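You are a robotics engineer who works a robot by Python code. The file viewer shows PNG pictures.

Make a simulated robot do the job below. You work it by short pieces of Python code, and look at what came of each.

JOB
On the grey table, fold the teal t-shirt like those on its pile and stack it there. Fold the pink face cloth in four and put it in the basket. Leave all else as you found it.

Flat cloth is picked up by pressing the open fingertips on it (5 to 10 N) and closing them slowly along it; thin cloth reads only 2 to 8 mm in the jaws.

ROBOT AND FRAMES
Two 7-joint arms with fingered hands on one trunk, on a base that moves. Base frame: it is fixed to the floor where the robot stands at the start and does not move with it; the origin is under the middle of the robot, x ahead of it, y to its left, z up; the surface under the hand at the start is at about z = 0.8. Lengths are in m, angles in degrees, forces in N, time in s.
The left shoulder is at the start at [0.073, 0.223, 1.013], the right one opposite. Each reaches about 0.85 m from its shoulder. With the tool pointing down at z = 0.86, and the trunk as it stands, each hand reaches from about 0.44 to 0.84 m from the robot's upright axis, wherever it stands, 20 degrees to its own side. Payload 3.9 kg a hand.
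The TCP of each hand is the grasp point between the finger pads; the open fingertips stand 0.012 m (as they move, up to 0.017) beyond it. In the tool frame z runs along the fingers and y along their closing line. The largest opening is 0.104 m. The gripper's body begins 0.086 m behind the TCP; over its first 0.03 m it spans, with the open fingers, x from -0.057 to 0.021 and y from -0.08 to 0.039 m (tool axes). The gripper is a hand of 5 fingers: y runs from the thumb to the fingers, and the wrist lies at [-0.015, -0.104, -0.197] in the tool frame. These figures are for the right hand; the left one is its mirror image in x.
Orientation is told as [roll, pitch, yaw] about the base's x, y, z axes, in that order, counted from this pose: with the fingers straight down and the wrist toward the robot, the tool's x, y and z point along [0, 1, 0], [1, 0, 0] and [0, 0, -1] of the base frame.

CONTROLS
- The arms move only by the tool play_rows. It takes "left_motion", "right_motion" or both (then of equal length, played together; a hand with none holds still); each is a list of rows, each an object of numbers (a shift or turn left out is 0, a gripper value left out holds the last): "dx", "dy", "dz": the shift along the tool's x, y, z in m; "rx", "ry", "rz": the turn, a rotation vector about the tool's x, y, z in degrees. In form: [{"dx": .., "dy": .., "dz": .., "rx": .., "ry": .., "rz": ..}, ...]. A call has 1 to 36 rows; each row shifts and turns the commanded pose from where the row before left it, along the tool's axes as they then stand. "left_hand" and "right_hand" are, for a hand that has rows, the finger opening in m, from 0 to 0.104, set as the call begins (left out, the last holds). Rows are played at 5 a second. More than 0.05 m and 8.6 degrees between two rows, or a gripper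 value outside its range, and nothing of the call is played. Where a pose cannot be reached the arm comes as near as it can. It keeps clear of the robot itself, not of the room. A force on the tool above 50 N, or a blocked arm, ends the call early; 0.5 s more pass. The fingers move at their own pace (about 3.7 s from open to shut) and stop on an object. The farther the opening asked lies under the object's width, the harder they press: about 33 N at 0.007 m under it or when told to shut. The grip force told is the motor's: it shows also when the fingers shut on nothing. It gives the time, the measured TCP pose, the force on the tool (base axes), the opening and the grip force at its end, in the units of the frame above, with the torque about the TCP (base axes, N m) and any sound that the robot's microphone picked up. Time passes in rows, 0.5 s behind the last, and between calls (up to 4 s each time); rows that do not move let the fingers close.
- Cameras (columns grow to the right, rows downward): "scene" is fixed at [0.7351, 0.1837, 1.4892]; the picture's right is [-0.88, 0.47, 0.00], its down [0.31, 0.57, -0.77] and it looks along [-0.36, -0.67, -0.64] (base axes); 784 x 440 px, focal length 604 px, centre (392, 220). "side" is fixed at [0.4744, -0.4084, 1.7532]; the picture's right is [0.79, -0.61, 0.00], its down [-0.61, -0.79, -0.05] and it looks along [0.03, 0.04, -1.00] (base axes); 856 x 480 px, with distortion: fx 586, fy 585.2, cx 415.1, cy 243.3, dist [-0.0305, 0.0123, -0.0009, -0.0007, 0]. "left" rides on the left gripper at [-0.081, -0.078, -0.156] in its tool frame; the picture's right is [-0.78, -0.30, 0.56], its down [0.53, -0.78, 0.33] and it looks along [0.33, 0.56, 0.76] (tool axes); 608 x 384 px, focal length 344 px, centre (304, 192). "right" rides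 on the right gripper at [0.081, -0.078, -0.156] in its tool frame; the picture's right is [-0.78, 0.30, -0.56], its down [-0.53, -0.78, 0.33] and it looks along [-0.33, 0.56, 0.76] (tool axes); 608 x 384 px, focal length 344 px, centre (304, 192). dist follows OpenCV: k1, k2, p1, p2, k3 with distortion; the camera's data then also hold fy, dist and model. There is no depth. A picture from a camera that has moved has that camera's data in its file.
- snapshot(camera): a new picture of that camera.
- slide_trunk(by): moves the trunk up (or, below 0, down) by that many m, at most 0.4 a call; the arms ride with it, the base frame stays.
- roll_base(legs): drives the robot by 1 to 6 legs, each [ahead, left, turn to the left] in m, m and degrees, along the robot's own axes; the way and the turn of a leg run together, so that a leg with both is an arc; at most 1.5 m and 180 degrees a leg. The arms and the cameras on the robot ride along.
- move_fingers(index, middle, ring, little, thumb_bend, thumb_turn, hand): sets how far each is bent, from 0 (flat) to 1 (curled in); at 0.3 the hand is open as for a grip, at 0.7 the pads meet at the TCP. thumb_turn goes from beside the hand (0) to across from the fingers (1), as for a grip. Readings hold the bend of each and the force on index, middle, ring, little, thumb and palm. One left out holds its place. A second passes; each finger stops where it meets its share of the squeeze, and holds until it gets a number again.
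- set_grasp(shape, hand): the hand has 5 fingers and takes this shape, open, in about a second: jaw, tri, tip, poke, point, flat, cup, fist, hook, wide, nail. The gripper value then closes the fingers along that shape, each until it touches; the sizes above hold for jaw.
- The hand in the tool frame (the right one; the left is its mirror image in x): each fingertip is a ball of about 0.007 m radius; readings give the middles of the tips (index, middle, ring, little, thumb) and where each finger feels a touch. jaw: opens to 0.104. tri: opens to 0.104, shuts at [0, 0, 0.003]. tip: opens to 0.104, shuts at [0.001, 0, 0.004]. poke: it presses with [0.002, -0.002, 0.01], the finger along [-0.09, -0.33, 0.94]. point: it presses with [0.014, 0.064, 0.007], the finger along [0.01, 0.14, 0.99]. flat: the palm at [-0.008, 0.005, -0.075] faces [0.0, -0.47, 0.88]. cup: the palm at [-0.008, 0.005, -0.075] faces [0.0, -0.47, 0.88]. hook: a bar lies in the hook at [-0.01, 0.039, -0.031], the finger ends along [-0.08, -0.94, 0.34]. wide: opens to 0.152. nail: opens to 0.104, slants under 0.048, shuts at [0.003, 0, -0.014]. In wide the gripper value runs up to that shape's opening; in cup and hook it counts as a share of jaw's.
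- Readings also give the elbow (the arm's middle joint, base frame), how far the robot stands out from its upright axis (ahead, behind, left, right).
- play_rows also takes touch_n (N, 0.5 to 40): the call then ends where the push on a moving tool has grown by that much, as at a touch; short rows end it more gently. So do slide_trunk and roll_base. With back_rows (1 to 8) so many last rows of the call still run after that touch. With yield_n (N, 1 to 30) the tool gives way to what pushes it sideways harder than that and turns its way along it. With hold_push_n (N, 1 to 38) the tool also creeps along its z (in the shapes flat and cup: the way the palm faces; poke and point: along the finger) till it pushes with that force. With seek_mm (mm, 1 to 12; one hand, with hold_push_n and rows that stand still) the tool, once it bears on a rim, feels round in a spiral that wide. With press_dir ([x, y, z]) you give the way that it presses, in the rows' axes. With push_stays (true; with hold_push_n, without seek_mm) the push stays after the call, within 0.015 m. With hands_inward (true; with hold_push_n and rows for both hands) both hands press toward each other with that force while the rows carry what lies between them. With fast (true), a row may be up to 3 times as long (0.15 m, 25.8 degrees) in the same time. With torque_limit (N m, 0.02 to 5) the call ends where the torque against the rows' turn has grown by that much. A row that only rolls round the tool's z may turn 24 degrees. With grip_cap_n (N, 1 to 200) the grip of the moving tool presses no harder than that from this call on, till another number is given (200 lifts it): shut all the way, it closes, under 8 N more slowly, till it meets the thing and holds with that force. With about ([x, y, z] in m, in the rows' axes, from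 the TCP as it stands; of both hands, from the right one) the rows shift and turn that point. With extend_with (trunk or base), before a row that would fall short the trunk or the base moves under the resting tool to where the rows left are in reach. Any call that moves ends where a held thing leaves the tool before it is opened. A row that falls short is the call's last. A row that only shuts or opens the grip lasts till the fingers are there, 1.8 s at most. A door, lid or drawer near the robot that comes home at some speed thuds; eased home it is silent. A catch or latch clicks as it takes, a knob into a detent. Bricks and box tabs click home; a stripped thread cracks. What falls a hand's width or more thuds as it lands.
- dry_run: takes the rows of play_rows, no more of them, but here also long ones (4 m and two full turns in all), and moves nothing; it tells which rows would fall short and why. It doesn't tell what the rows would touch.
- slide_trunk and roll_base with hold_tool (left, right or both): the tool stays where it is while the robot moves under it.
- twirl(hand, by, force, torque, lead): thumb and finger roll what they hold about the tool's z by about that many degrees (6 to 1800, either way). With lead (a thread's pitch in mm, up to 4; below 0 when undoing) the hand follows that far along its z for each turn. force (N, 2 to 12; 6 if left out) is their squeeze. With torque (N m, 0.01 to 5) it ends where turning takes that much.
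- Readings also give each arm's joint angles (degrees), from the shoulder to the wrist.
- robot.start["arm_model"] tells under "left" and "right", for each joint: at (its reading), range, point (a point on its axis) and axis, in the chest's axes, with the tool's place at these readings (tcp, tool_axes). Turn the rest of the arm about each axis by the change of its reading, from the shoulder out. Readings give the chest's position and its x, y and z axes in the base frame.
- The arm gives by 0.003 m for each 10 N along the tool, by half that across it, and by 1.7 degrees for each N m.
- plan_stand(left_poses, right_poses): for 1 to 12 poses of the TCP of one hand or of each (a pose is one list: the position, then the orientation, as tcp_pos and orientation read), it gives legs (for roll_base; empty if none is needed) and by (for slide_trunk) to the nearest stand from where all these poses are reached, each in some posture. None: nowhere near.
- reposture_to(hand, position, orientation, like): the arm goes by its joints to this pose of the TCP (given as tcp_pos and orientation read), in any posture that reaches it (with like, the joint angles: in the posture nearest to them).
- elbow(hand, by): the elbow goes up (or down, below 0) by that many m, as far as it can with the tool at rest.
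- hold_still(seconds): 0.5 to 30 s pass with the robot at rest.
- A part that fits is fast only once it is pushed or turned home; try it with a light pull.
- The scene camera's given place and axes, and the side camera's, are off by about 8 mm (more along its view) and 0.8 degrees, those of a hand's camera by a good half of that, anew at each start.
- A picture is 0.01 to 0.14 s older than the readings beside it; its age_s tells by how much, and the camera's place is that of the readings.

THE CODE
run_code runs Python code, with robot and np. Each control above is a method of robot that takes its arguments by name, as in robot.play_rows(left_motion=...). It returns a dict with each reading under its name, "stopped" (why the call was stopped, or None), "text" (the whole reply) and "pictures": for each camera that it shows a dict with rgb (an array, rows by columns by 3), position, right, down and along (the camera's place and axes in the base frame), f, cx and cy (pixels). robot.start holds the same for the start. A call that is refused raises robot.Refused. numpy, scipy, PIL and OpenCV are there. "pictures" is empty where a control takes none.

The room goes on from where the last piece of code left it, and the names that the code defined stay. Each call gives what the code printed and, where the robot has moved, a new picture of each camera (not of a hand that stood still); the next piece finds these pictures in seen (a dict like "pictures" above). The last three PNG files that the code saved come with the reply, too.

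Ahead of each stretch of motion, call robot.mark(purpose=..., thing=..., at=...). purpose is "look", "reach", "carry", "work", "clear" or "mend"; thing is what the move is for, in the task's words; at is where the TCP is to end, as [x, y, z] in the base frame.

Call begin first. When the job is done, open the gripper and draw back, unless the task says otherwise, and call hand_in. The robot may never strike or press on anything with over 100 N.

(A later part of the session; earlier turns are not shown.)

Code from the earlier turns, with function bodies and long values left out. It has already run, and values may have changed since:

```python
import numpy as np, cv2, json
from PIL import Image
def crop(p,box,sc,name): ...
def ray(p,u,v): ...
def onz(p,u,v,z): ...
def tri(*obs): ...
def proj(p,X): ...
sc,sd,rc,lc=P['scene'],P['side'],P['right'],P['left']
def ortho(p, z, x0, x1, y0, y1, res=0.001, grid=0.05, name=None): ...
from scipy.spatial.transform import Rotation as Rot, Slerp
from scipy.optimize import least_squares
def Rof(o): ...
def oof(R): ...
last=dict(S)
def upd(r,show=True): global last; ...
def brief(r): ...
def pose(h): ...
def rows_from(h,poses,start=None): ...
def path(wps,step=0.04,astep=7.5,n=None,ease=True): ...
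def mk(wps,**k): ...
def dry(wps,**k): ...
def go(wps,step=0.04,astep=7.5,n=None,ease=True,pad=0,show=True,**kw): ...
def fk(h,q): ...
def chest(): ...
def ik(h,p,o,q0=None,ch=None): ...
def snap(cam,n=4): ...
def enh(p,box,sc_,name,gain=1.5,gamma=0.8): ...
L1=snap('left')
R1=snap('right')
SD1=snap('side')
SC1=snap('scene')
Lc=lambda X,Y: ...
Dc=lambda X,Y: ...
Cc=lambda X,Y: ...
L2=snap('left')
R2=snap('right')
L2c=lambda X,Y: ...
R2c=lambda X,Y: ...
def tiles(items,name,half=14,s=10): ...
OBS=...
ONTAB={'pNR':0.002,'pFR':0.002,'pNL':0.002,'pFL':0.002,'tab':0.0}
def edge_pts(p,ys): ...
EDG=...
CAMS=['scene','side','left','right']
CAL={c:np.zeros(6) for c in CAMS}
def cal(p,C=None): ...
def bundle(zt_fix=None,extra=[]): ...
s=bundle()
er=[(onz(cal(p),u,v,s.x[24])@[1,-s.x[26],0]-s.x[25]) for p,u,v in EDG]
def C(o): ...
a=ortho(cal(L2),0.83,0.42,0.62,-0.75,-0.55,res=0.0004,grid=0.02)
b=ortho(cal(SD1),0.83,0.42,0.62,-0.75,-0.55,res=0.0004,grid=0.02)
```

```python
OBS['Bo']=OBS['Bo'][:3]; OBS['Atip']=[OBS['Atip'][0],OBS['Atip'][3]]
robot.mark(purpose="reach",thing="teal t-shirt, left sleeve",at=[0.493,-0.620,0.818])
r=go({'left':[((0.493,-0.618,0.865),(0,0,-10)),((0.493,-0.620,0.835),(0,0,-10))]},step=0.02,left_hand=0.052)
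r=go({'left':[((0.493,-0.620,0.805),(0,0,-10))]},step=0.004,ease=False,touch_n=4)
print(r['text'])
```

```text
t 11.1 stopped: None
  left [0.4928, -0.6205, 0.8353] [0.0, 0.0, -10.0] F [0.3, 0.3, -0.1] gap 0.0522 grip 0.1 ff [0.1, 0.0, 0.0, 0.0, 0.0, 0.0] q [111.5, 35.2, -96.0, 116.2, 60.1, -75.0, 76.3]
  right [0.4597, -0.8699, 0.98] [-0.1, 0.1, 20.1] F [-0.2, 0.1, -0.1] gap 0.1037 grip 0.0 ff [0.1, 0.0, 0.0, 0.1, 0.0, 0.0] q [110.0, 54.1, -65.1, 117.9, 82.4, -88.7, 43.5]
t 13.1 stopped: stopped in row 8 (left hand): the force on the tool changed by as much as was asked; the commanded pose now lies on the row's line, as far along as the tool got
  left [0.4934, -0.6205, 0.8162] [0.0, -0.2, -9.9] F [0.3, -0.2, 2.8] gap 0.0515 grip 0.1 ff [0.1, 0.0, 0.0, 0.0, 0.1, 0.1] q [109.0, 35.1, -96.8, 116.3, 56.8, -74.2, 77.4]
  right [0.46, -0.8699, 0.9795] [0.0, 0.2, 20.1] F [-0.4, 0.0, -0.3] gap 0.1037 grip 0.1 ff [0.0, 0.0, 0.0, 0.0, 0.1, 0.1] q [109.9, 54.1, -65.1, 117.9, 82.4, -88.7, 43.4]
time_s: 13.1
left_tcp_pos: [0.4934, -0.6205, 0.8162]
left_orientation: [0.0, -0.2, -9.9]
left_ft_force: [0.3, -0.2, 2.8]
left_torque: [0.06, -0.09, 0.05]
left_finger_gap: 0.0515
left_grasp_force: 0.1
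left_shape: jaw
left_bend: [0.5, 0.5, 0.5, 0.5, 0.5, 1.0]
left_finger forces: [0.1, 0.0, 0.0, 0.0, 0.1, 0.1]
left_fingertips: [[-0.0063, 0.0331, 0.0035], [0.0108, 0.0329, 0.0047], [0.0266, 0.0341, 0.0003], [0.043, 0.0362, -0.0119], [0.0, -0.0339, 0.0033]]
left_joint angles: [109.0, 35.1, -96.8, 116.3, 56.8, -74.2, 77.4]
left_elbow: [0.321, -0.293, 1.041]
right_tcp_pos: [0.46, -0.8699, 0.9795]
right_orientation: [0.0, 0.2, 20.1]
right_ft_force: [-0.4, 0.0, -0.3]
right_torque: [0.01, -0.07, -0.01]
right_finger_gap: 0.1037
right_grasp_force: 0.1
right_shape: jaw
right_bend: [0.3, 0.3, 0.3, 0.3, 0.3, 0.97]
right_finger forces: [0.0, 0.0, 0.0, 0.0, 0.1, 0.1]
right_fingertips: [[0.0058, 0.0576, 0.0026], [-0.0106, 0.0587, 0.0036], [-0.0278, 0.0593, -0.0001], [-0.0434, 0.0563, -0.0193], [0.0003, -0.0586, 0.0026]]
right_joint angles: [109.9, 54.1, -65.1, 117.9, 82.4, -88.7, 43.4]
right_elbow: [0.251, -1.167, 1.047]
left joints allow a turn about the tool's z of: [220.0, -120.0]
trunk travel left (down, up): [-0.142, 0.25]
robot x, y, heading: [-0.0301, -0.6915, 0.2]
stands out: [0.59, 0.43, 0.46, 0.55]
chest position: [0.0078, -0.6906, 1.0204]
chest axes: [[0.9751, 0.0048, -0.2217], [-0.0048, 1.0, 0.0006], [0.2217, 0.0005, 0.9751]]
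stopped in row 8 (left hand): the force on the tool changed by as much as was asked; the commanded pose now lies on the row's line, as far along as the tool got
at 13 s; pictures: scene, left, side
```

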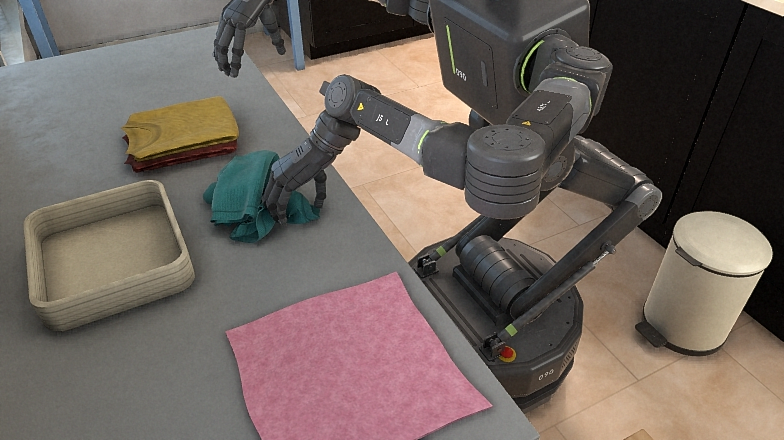

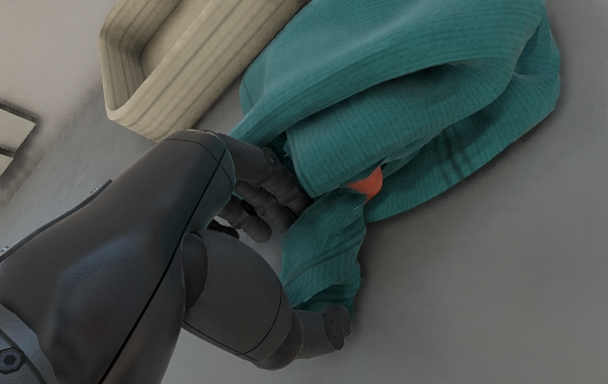

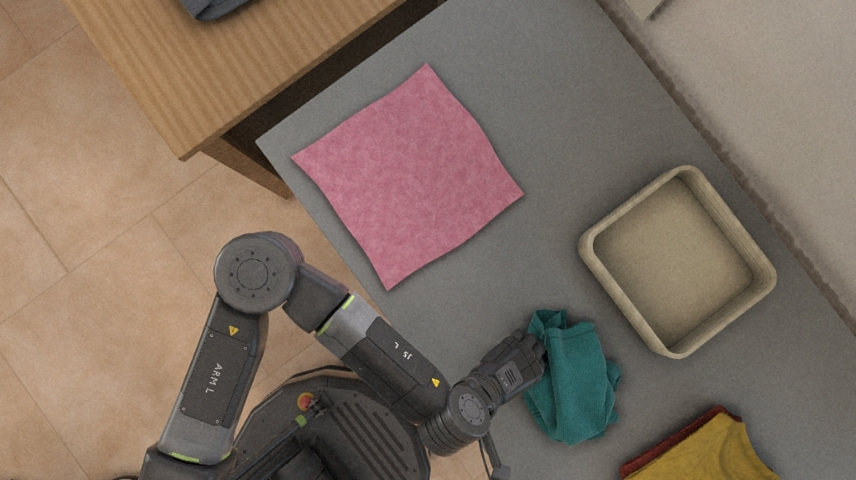

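```python
robot.mark(purpose="work",thing="teal t-shirt, left sleeve",at=[0.493,-0.620,0.816])
Z=lambda n:[dict(dx=0.)]*n
r=upd(robot.play_rows(left_motion=Z(10),left_hand=0.0,hold_push_n=6))
print(r['left_fingertips'],r['left_bend'])
```

```text
t 17.3 stopped: None
  left [0.4935, -0.6201, 0.8165] [0.0, -0.1, -10.0] F [-0.5, 0.4, 6.3] gap 0.0 grip 32.8 ff [0.1, 0.0, 0.1, 0.1, 0.0, 0.0] q [108.9, 35.2, -96.7, 116.2, 56.9, -74.1, 77.1]
  right [0.4596, -0.8698, 0.98] [-0.1, 0.1, 20.1] F [-0.3, 0.0, 0.2] gap 0.1037 grip 0.0 ff [0.0, 0.1, 0.0, 0.0, 0.0, 0.0] q [109.9, 54.1, -65.1, 117.8, 82.3, -88.7, 43.4]
[[-0.006, 0.0093, 0.0051], [0.012, 0.0023, 0.0045], [0.0272, -0.0001, -0.0002], [0.043, 0.0026, -0.012], [-0.0015, -0.0072, 0.0022]] [0.66, 0.71, 0.72, 0.72, 0.7, 1.0]
at 17 s; pictures: scene, left, side
```

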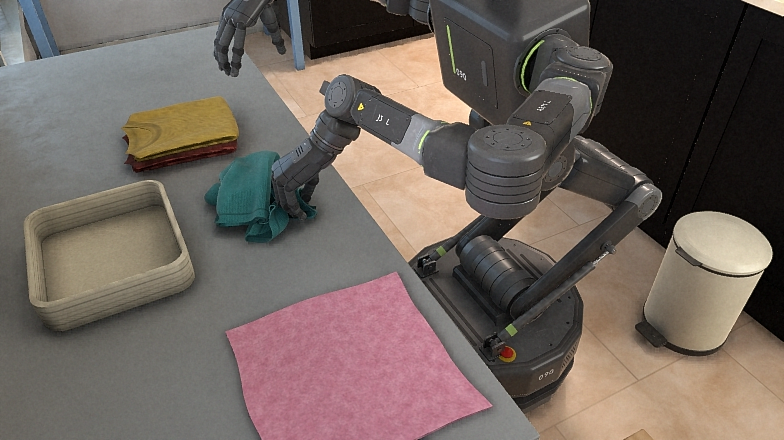

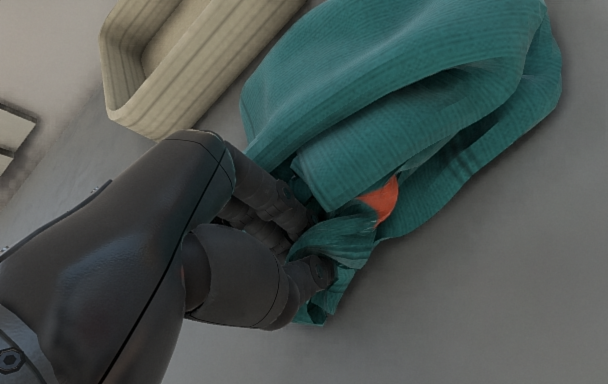

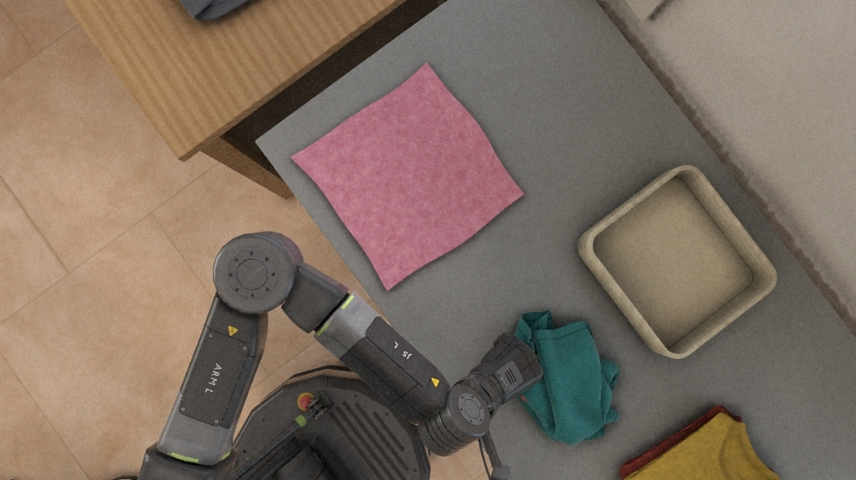

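```python
robot.mark(purpose="work",thing="teal t-shirt, lift to open it out",at=[0.50,-0.50,1.08])
w={'left':[((0.493,-0.61,0.87),(0,0,-10)),((0.495,-0.56,0.99),(0,-8,-15)),((0.50,-0.50,1.08),(0,-20,-25))]}
print(robot.dry_run(**mk(w,step=0.025))['text'][:200])
r=go(w,step=0.025)
```

```text
every row is in reach
left fingertips at the last pose, as now bent (base frame): [[0.507, -0.509, 1.076], [0.508, -0.49, 1.073], [0.512, -0.475, 1.077], [0.516, -0.459, 1.089], [0.494, -0.499, 1.073]
t 21.0 stopped: None
  left [0.5001, -0.5001, 1.0773] [0.0, -19.8, -24.9] F [-0.1, -0.2, -0.8] gap 0.0 grip 33.0 ff [0.1, 0.0, 0.0, 0.0, 0.1, 0.0] q [126.2, 59.8, -75.9, 112.9, 84.8, -68.0, 34.4]
  right [0.4598, -0.8692, 0.9799] [-0.1, 0.1, 20.1] F [0.1, 0.2, -0.2] gap 0.1037 grip 0.0 ff [0.1, 0.0, 0.0, 0.0, 0.1, 0.0] q [110.0, 54.1, -65.1, 117.8, 82.4, -88.7, 43.4]
at 21 s; pictures: scene, left, side
```

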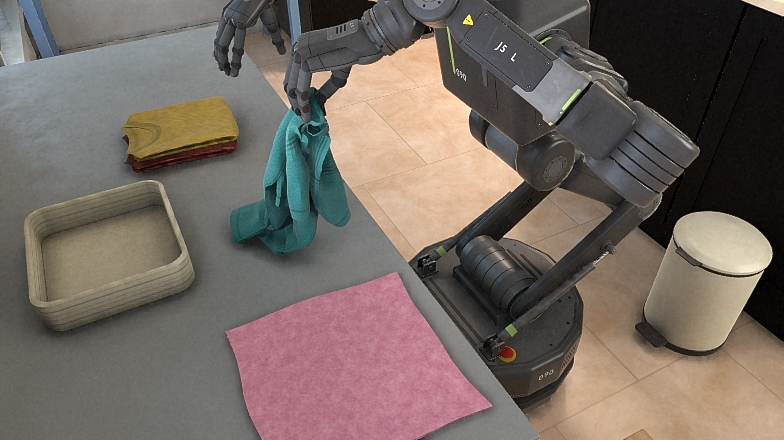

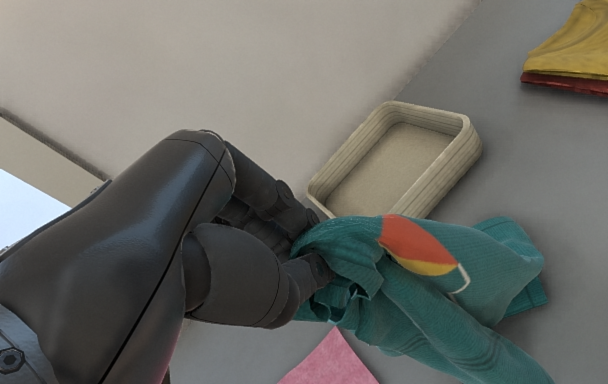

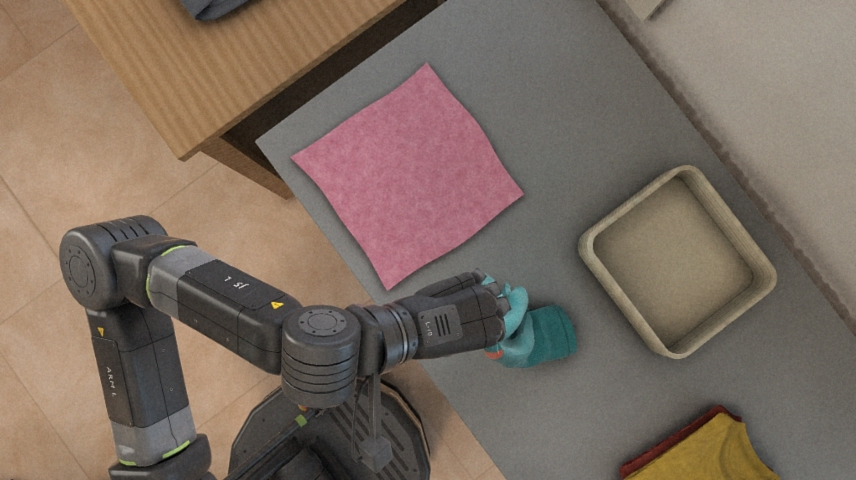

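```python
def look(cams,n=3):
    out=[]
    for c in cams:
        p=snap(c,n); p['cam']=c; out.append(p)
    return out
L3,R3,SC3,SD3=look(['left','right','scene','side'])
enh(L3,(270,190,608,384),4,'a.png')
enh(SC3,(210,70,380,270),6,'b.png')
enh(R3,(0,0,400,384),2.5,'c.png')
```

```text
at 22 s; pictures: a.png, b.png, c.png
```

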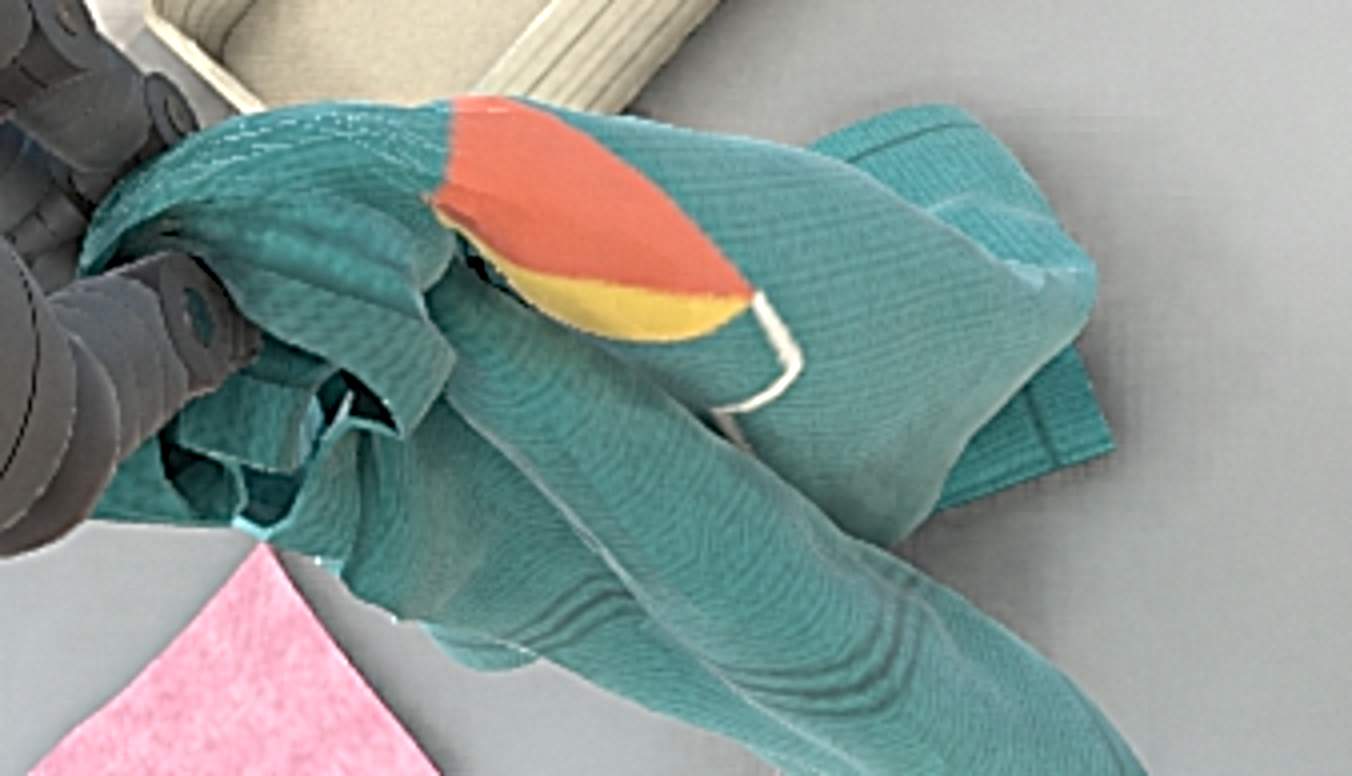

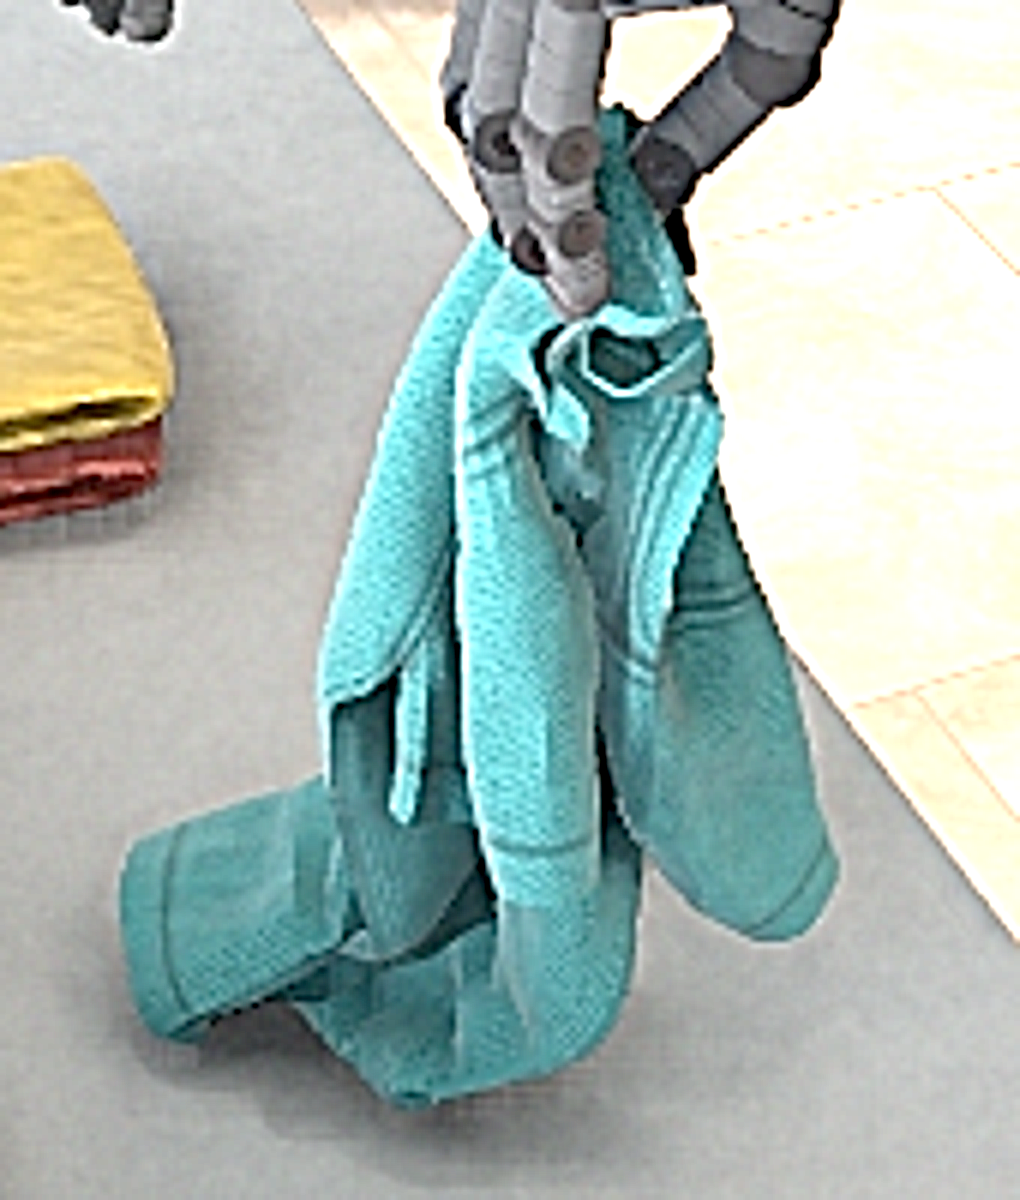

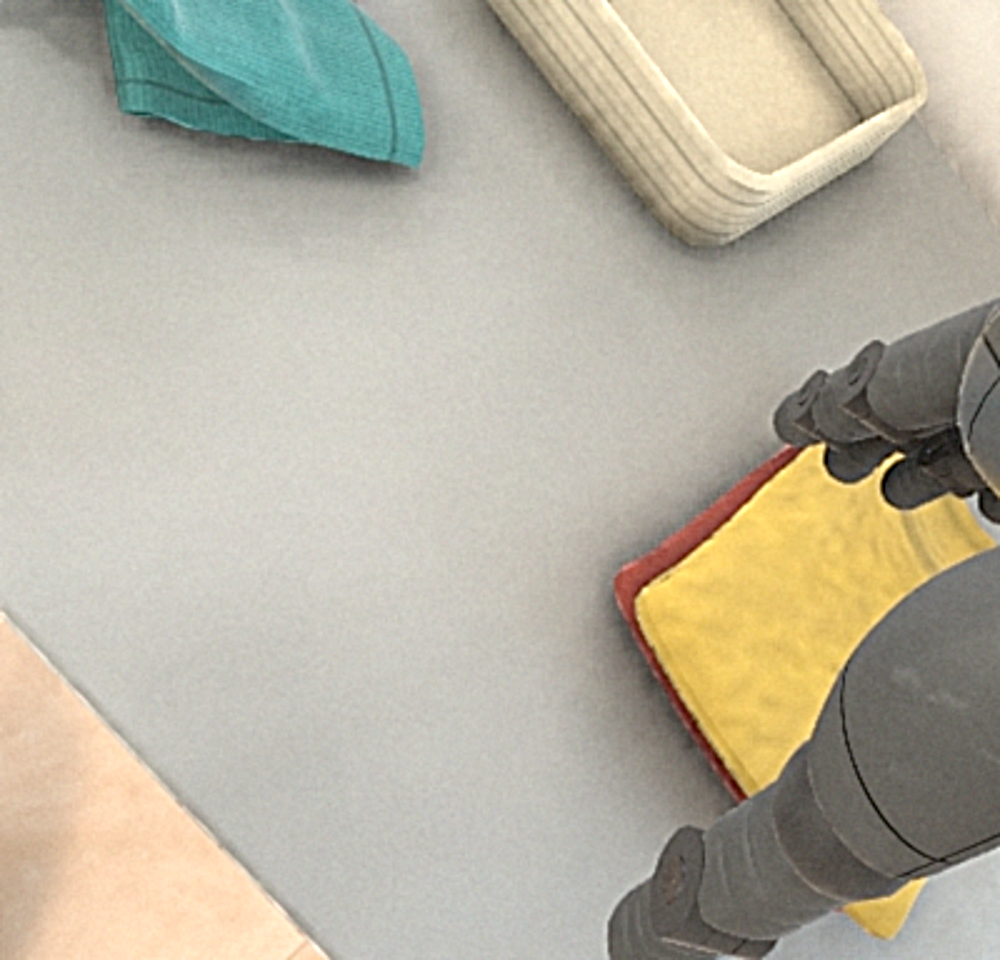

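```python
w={'left':[((0.51,-0.55,1.17),(0,-28,-45)),((0.52,-0.62,1.25),(0,-35,-65))]}
q,e,el=ik('left',*w['left'][-1]); print(q.round(0),e,el)
d=robot.dry_run(**mk(w,step=0.03))['text']; print(d[:300])
if d.startswith('every'):
    robot.mark(purpose="work",thing="teal t-shirt, lift to open it out",at=[0.52,-0.62,1.25])
    r=go(w,step=0.03,pad=3)
    L4,R4,SC4,SD4=look(['left','right','scene','side'])
    enh(L4,(240,130,608,384),3.5,'a.png')
    enh(SC4,(180,0,380,260),5,'b.png')
```

```text
[123.  33. -54.  73. 113. -69. -11.] 0.00030415102933049524 [ 0.3067 -0.2997  1.1204]
every row is in reach
left fingertips at the last pose, as now bent (base frame): [[0.52, -0.632, 1.251], [0.533, -0.618, 1.248], [0.545, -0.608, 1.251], [0.557, -0.596, 1.262], [0.516, -0.617, 1.246]]
t 24.7 stopped: None
  left [0.5198, -0.6197, 1.2505] [-0.2, -35.1, -64.7] F [-0.3, 0.4, -0.6] gap 0.0 grip 33.1 ff [0.0, 0.1, 0.1, 0.1, 0.1, 0.0] q [126.9, 35.1, -60.6, 73.5, 118.5, -65.6, -12.6]
  right [0.4597, -0.8694, 0.9799] [-0.1, 0.1, 20.1] F [0.4, -0.1, -0.2] gap 0.1037 grip 0.0 ff [0.0, 0.0, 0.0, 0.0, 0.0, 0.1] q [110.3, 54.1, -64.9, 117.9, 82.6, -88.9, 43.5]
at 26 s; pictures: scene, left, side, a.png, b.png
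```

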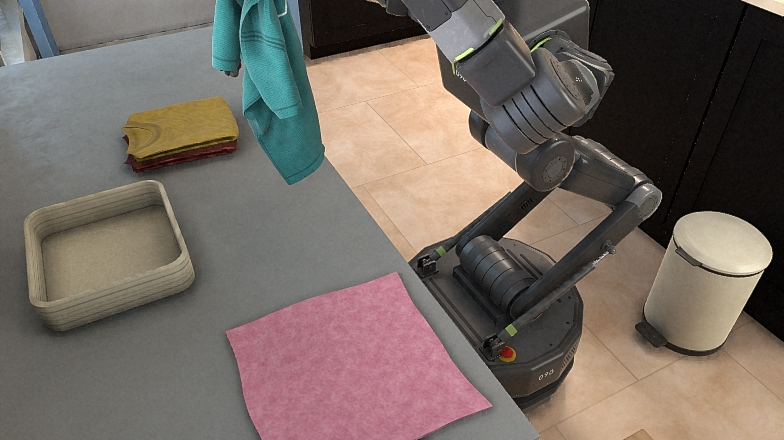

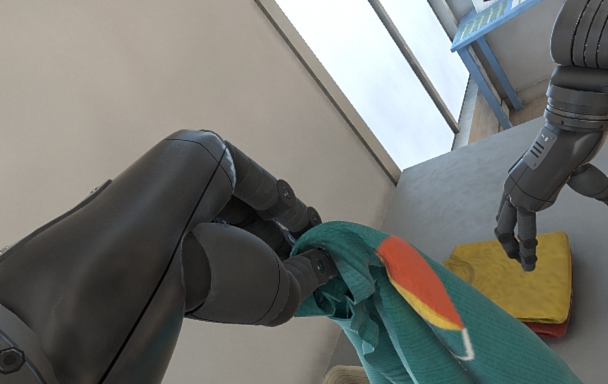

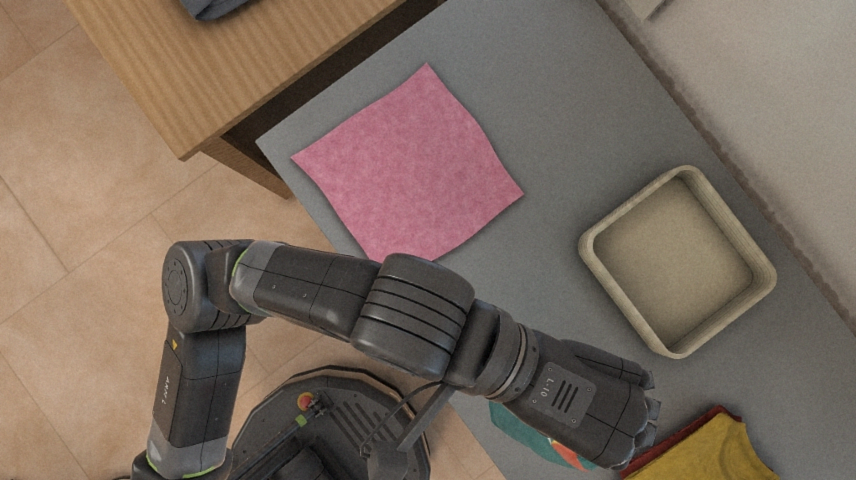

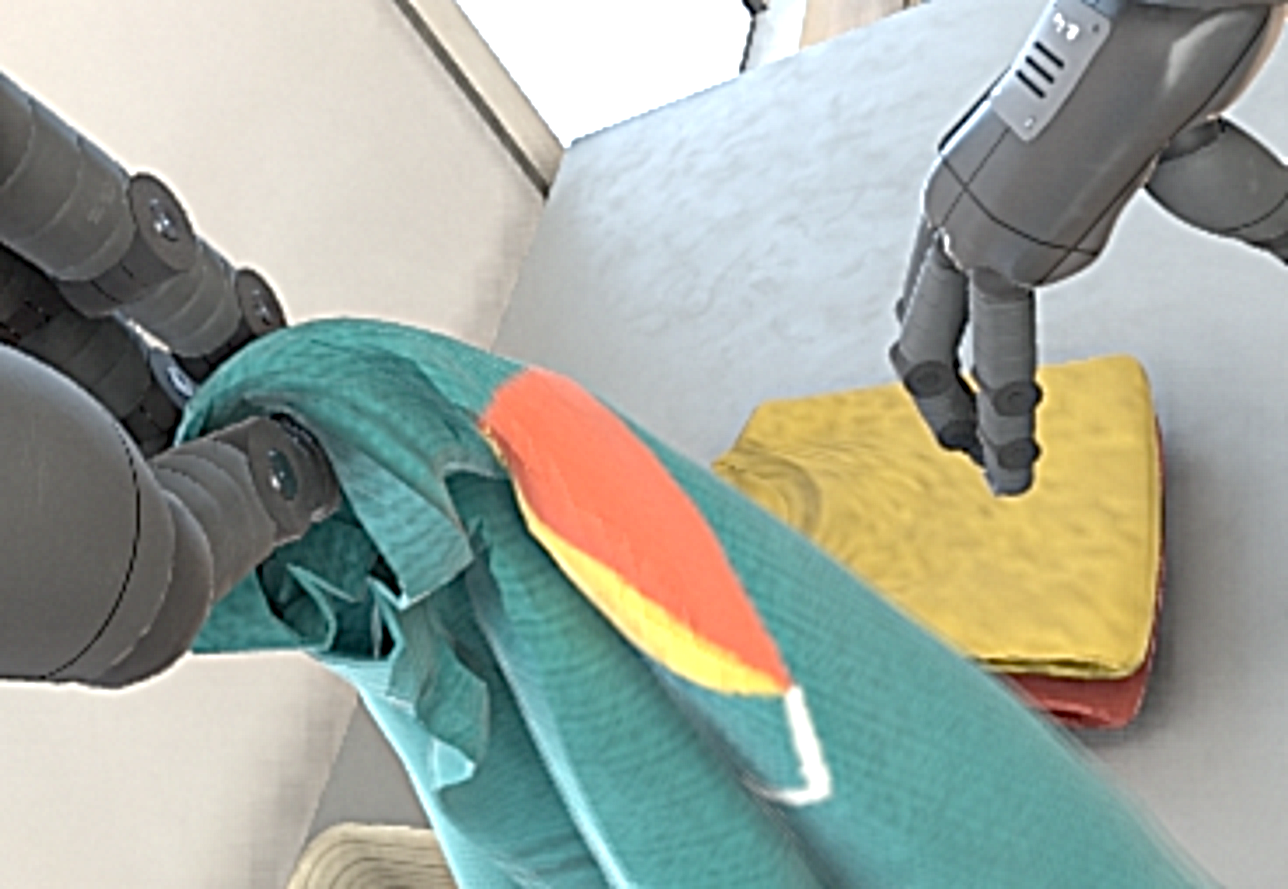

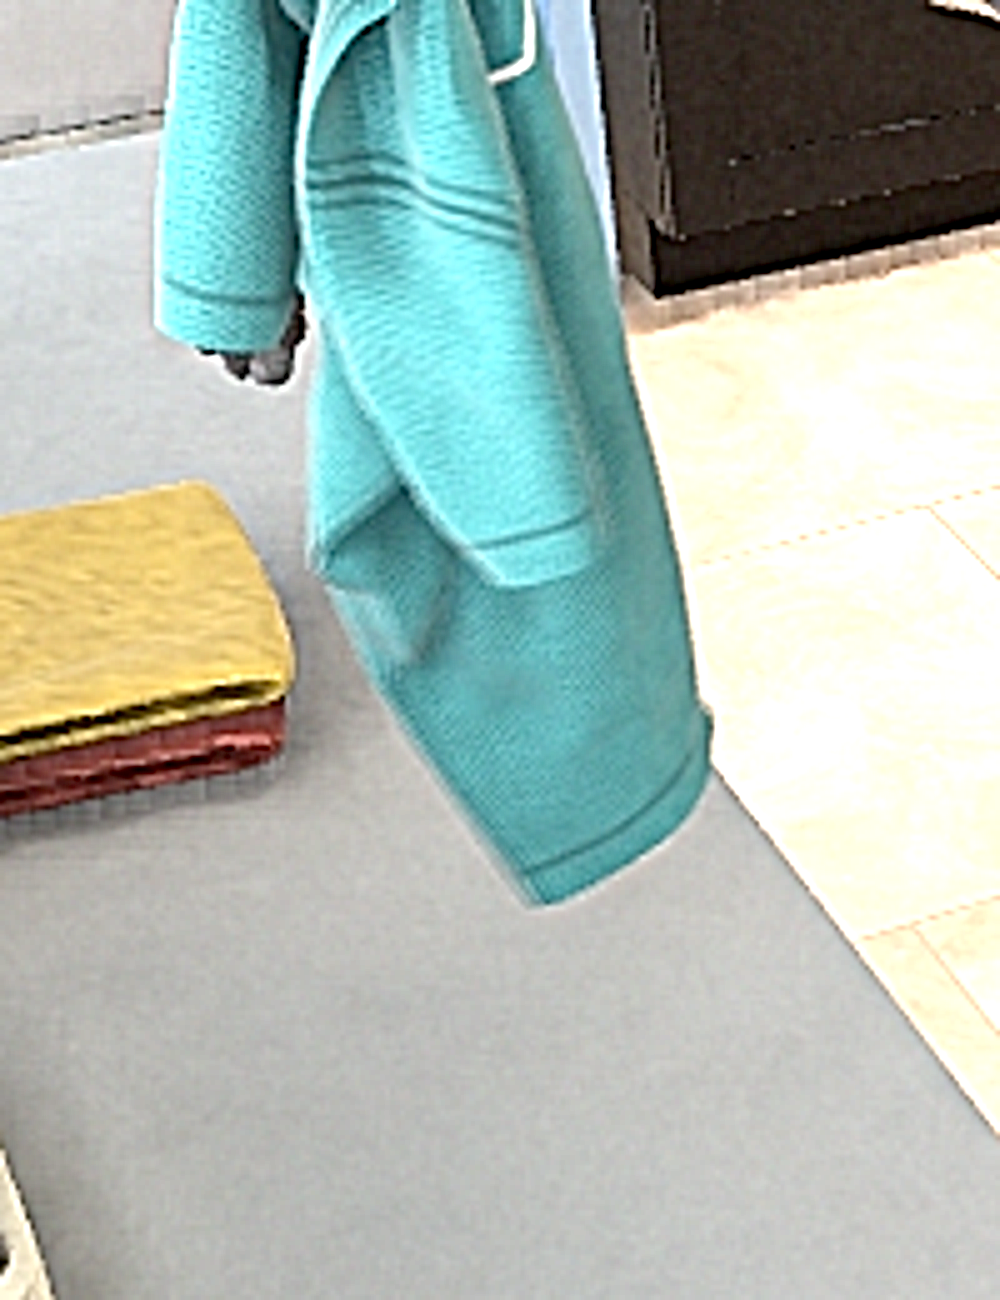

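```python
s=bundle(zt_fix=0.805); ZT=0.805
for n,(u,v) in dict(Acuff=(226,69),Aleft=(213,30),Bcuff=(288,116),Bseam=(262,39),hem=(289,184)).items():
    o,d=ray(cal(SC4),u,v); print(n,[(o+d*(y-o[1])/d[1]).round(3).tolist() for y in (-0.58,-0.62,-0.66)])
for p,o in [((0.48,-0.62,1.20),(0,-25,-100)),((0.48,-0.64,1.18),(0,-35,-105)),((0.48,-0.64,1.18),(0,-20,-115))]:
    q,e,el=ik('left',p,o); print(q.round(0),round(e,2),el)
for p,o in [((0.50,-0.80,1.12),(80,0,15)),((0.50,-0.68,1.12),(90,0,15)),((0.50,-0.68,1.12),(90,0,40)),((0.50,-0.68,1.12),(90,0,-20))]:
    q,e,el=ik('right',p,o); print(q.round(0),round(e,2),el)
```

```text
scene [-0.0039  0.0045  0.0004] [-0.2329  0.1237  0.3625]
side [-0.0008  0.0002 -0.0041] [-0.4621 -0.2613  0.5227]
left [-0.0034  0.0001  0.0011] [-0.0094 -0.1541  0.1025]
right [-0.0008  0.      0.0023] [0.122  0.202  0.0005]
zt,edge [0.805  0.3936 0.0204] rms 0.473916209778249 max 1.3249230173661317
pNR [ 0.4126 -0.4055  0.8076]
pFR [ 0.6846 -0.4178  0.8071]
pNL [ 0.4215 -0.1354  0.8078]
pFL [ 0.6949 -0.1477  0.8071]
tab [ 0.392  -0.0763  0.8049]
Bc [ 0.5461 -0.8043  0.8078]
Bo [ 0.5796 -0.8005  0.8054]
seam [ 0.4974 -0.6579  0.8662]
Atip [ 0.4721 -0.5951  0.8226]
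orange [ 0.4939 -0.6837  0.8337]
three [ 0.4814 -0.7018  0.7989]
Acuff [[0.577, -0.58, 1.117], [0.569, -0.62, 1.098], [0.56, -0.66, 1.078]]
Aleft [[0.584, -0.58, 1.172], [0.576, -0.62, 1.156], [0.568, -0.66, 1.139]]
Bcuff [[0.5, -0.58, 1.023], [0.488, -0.62, 0.999], [0.475, -0.66, 0.974]]
Bseam [[0.522, -0.58, 1.147], [0.511, -0.62, 1.129], [0.499, -0.66, 1.112]]
hem [[0.513, -0.58, 0.901], [0.502, -0.62, 0.871], [0.49, -0.66, 0.84]]
[122.  23. -54.  54. 134. -96. -41.] 0.0 [ 0.3321 -0.3507  1.1223]
[114.  23. -49.  59. 138. -90. -44.] 0.0 [ 0.3447 -0.349   1.0798]
[ 124.   11.  -54.   38.  133. -111.  -54.] 0.0 [ 0.3436 -0.414   1.138 ]
[ 85.  53. -40. 100. 119. -51.  56.] 0.0 [ 0.2528 -1.1624  0.961 ]
[ 83.  38. -45. 106.  98. -35.  77.] 0.0 [ 0.3038 -1.1024  0.9362]
[ 84.  24. -36.  80. 125. -64.  44.] 0.0 [ 0.3414 -1.03    0.9252]
[ 77.  27. -39. 128.  26. -68. 132.] 0.0 [ 0.3227 -1.047   0.8941]
at 26 s; pictures: none, as the robot has not moved
```

```python
w={'left':[((0.48,-0.62,1.20),(0,-28,-100))],'right':[((0.49,-0.83,1.13),(80,0,15))]}
d=robot.dry_run(**mk(w))['text']; print(d[:300])
if d.startswith('every'):
    robot.mark(purpose="reach",thing="teal t-shirt, shoulder",at=[0.49,-0.83,1.13])
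    r=go(w,astep=6.5,pad=3,right_hand=0.07)
    L5,R5,SC5,SD5=look(['left','right','scene','side'])
    enh(R5,(0,0,460,384),3,'a.png')
    enh(SC5,(180,0,380,260),5,'b.png')
```

```text
every row is in reach
left fingertips at the last pose, as now bent (base frame): [[0.471, -0.63, 1.2], [0.491, -0.622, 1.196], [0.507, -0.624, 1.2], [0.523, -0.623, 1.212], [0.477, -0.615, 1.196]]
right fingertips at the last pose, as now bent (base frame): [[0.545, -0.812, 1.135], [0.547, -0.814, 
t 31.9 stopped: None
  left [0.4799, -0.6189, 1.1998] [0.1, -28.0, -100.1] F [-0.4, 0.1, -0.7] gap 0.0 grip 33.0 ff [0.1, 0.0, 0.0, 0.0, 0.0, 0.0] q [120.1, 24.9, -53.4, 56.3, 135.7, -93.7, -41.4]
  right [0.4899, -0.8305, 1.1303] [80.0, 0.1, 15.1] F [-0.4, -0.3, -0.2] gap 0.0708 grip 0.0 ff [0.0, 0.0, 0.0, 0.0, 0.0, 0.1] q [89.0, 58.9, -45.0, 99.7, 127.8, -50.5, 51.4]
at 33 s; pictures: scene, right, left, side, a.png, b.png
```

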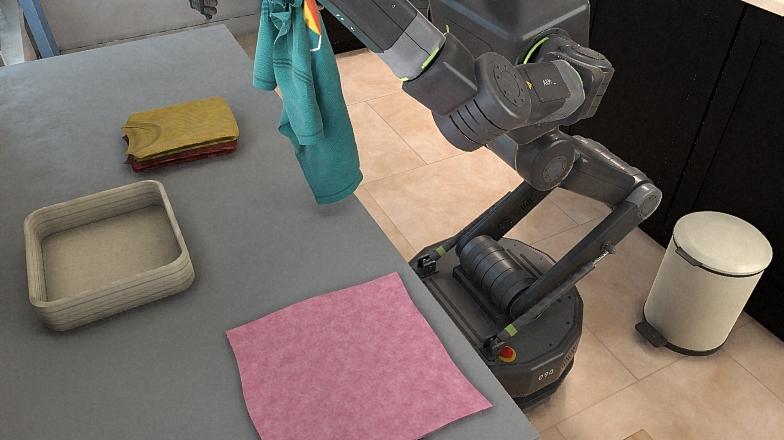

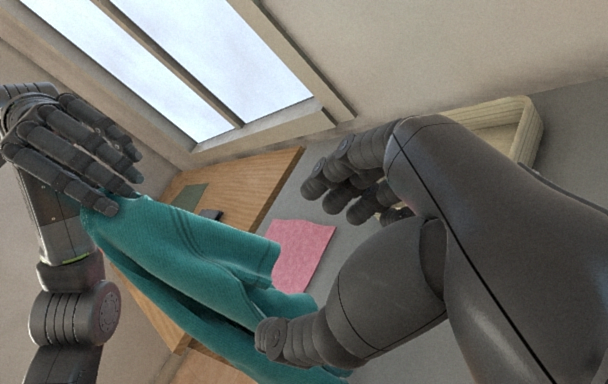

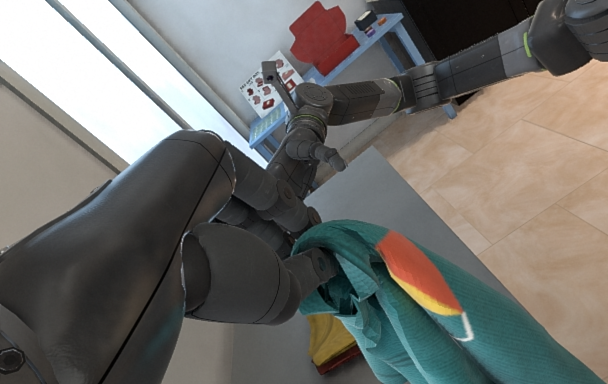

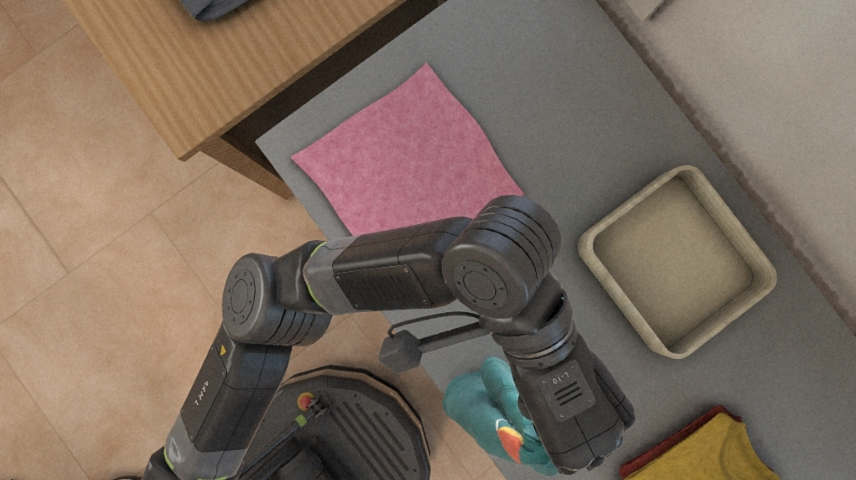

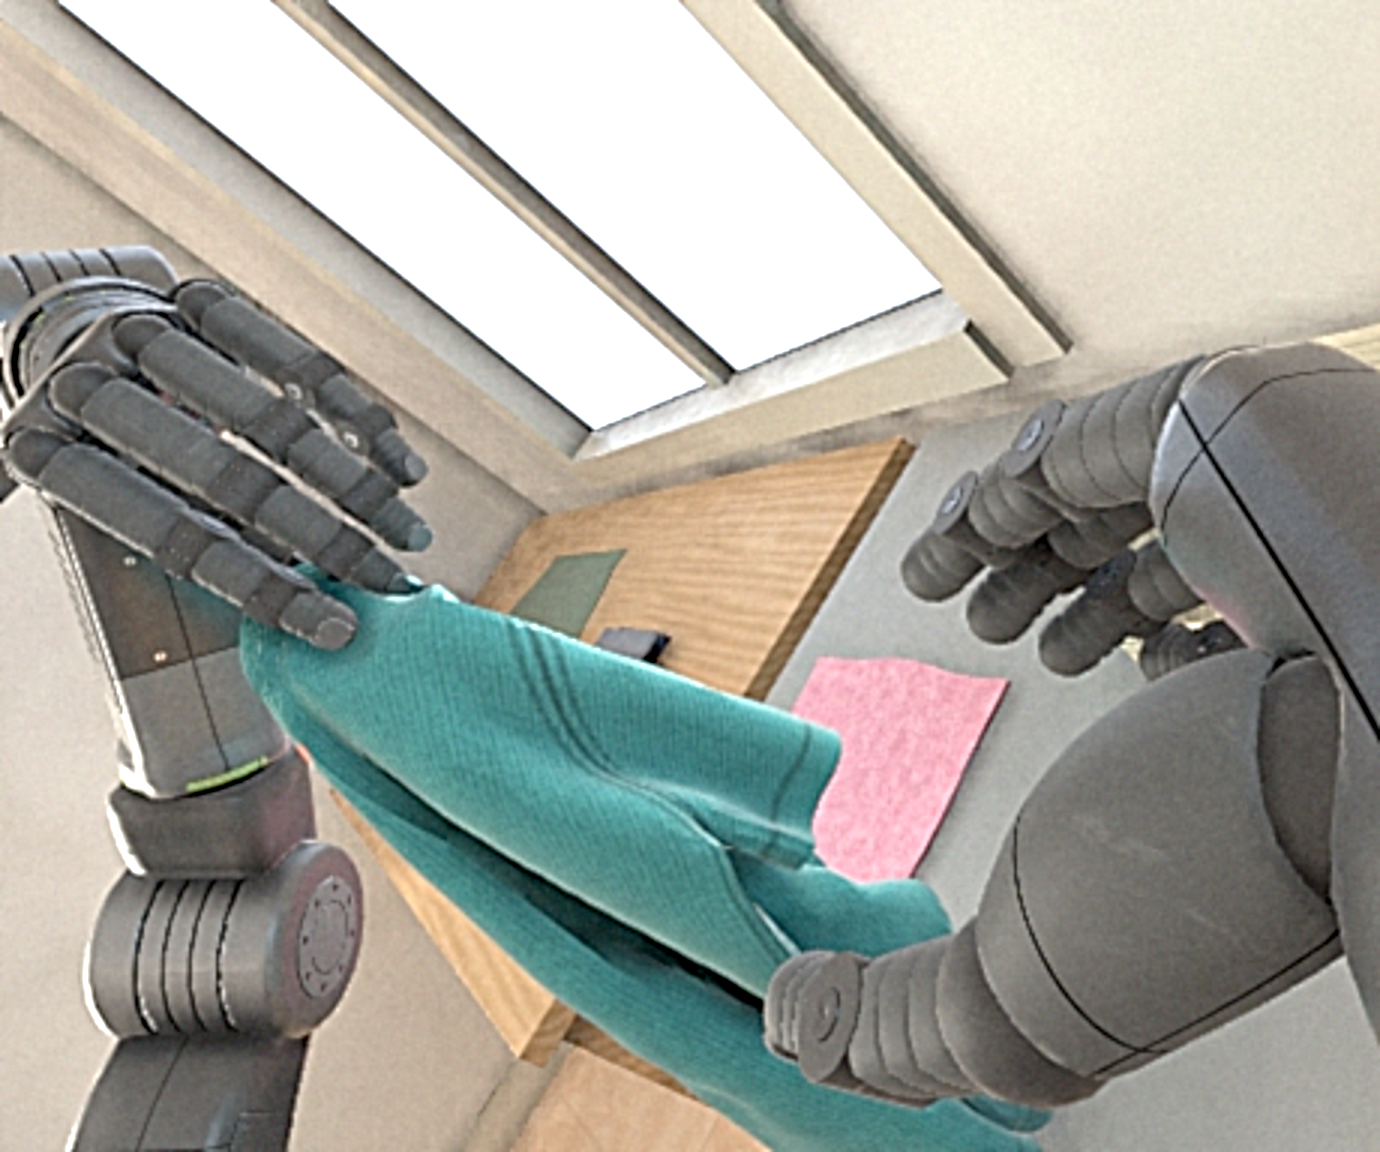

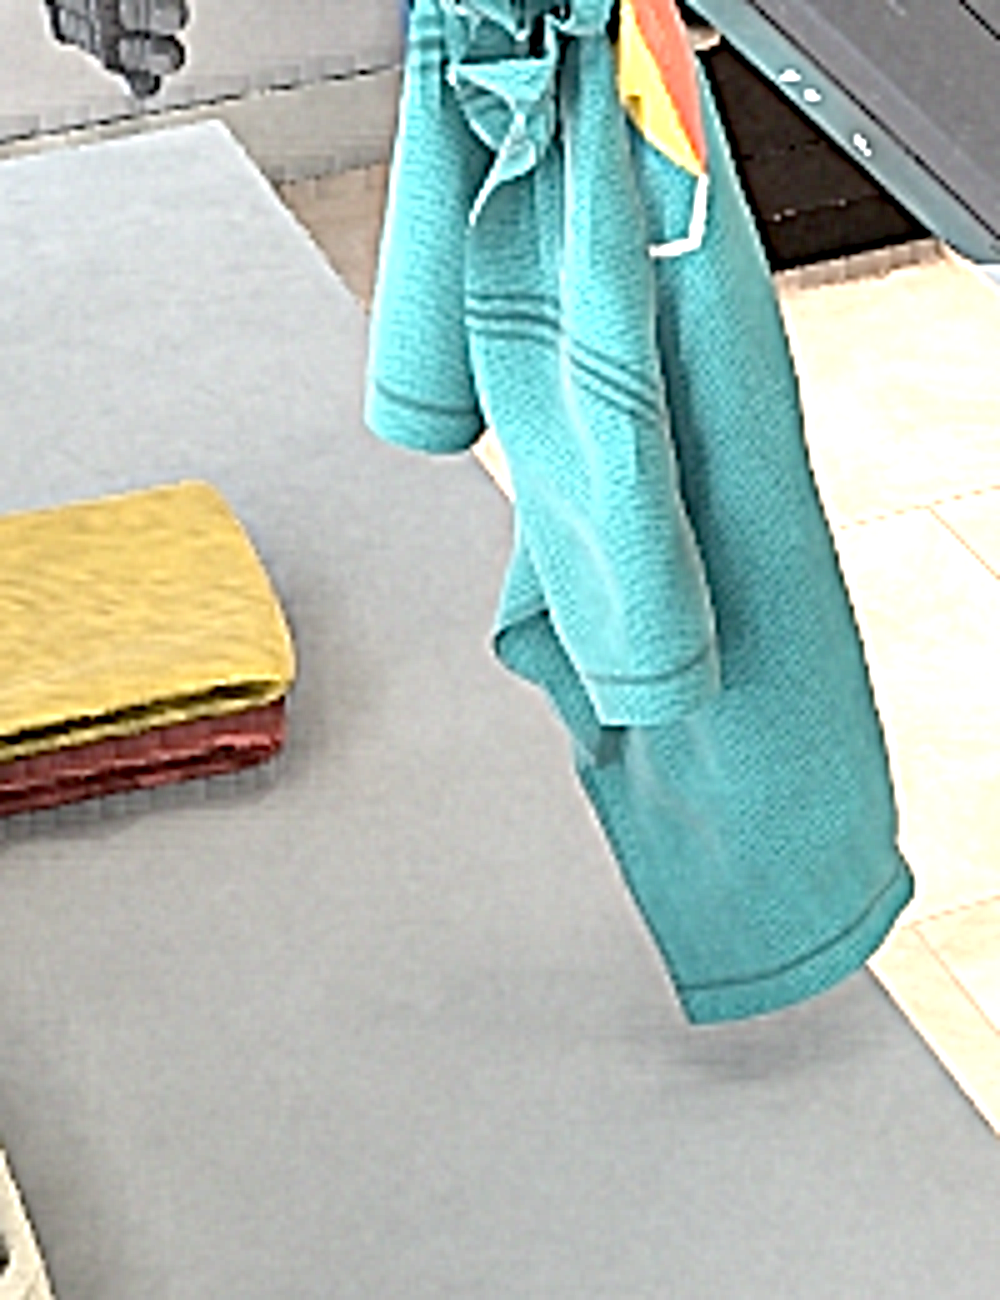

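```python
R5c=lambda X,Y:(cal(R5),X/3,Y/3); S5c=lambda X,Y:(cal(SC5),180+X/5,Y/5)
print('seam sil',tri(R5c(527,626),S5c(413,40)))
print('stitch sil',tri(R5c(808,722),S5c(372,378)))
print('cuff sil',tri(R5c(838,735),S5c(364,420)))
print('B-side fold',tri(R5c(925,880),S5c(495,640)))
for n,X in dict(seam=(527,626),seam2=(590,755),armpit=(725,850),cuff=(838,735),cuff2=(812,860),collar=(435,590),idx=(335,627)).items():
    o,d=ray(*R5c(*X)); print(n,[(o+d*(y-o[1])/d[1]).round(3).tolist() for y in (-0.60,-0.63,-0.66)])
p,R=pose('left'); print([(p+R@np.array(t)).round(3).tolist() for t in last['left_fingertips']])
enh(R5,(70,170,330,330),5,'a.png',gain=1.8)
enh(SD5,(430,330,650,480),5,'b.png')
enh(SC5,(235,0,335,110),10,'c.png',gain=1.2)
```

```text
seam sil (array([ 0.4966, -0.653 ,  1.159 ]), [0.0027, 0.0027])
stitch sil (array([ 0.5227, -0.6587,  1.0585]), [0.0026, 0.0026])
cuff sil (array([ 0.5261, -0.6594,  1.0451]), [0.0017, 0.0017])
B-side fold (array([ 0.5013, -0.6437,  0.9672]), [0.0032, 0.0032])
seam [[0.507, -0.6, 1.146], [0.503, -0.63, 1.153], [0.498, -0.66, 1.16]]
seam2 [[0.48, -0.6, 1.099], [0.478, -0.63, 1.11], [0.476, -0.66, 1.121]]
armpit [[0.477, -0.6, 1.03], [0.475, -0.63, 1.046], [0.473, -0.66, 1.062]]
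cuff [[0.542, -0.6, 1.01], [0.535, -0.63, 1.027], [0.528, -0.66, 1.045]]
cuff2 [[0.492, -0.6, 0.991], [0.489, -0.63, 1.01], [0.485, -0.66, 1.029]]
collar [[0.5, -0.6, 1.178], [0.496, -0.63, 1.183], [0.492, -0.66, 1.187]]
idx [[0.472, -0.6, 1.196], [0.471, -0.63, 1.199], [0.469, -0.66, 1.202]]
[[0.471, -0.63, 1.2], [0.49, -0.62, 1.196], [0.507, -0.623, 1.2], [0.523, -0.623, 1.212], [0.474, -0.615, 1.197]]
at 33 s; pictures: a.png, b.png, c.png
```

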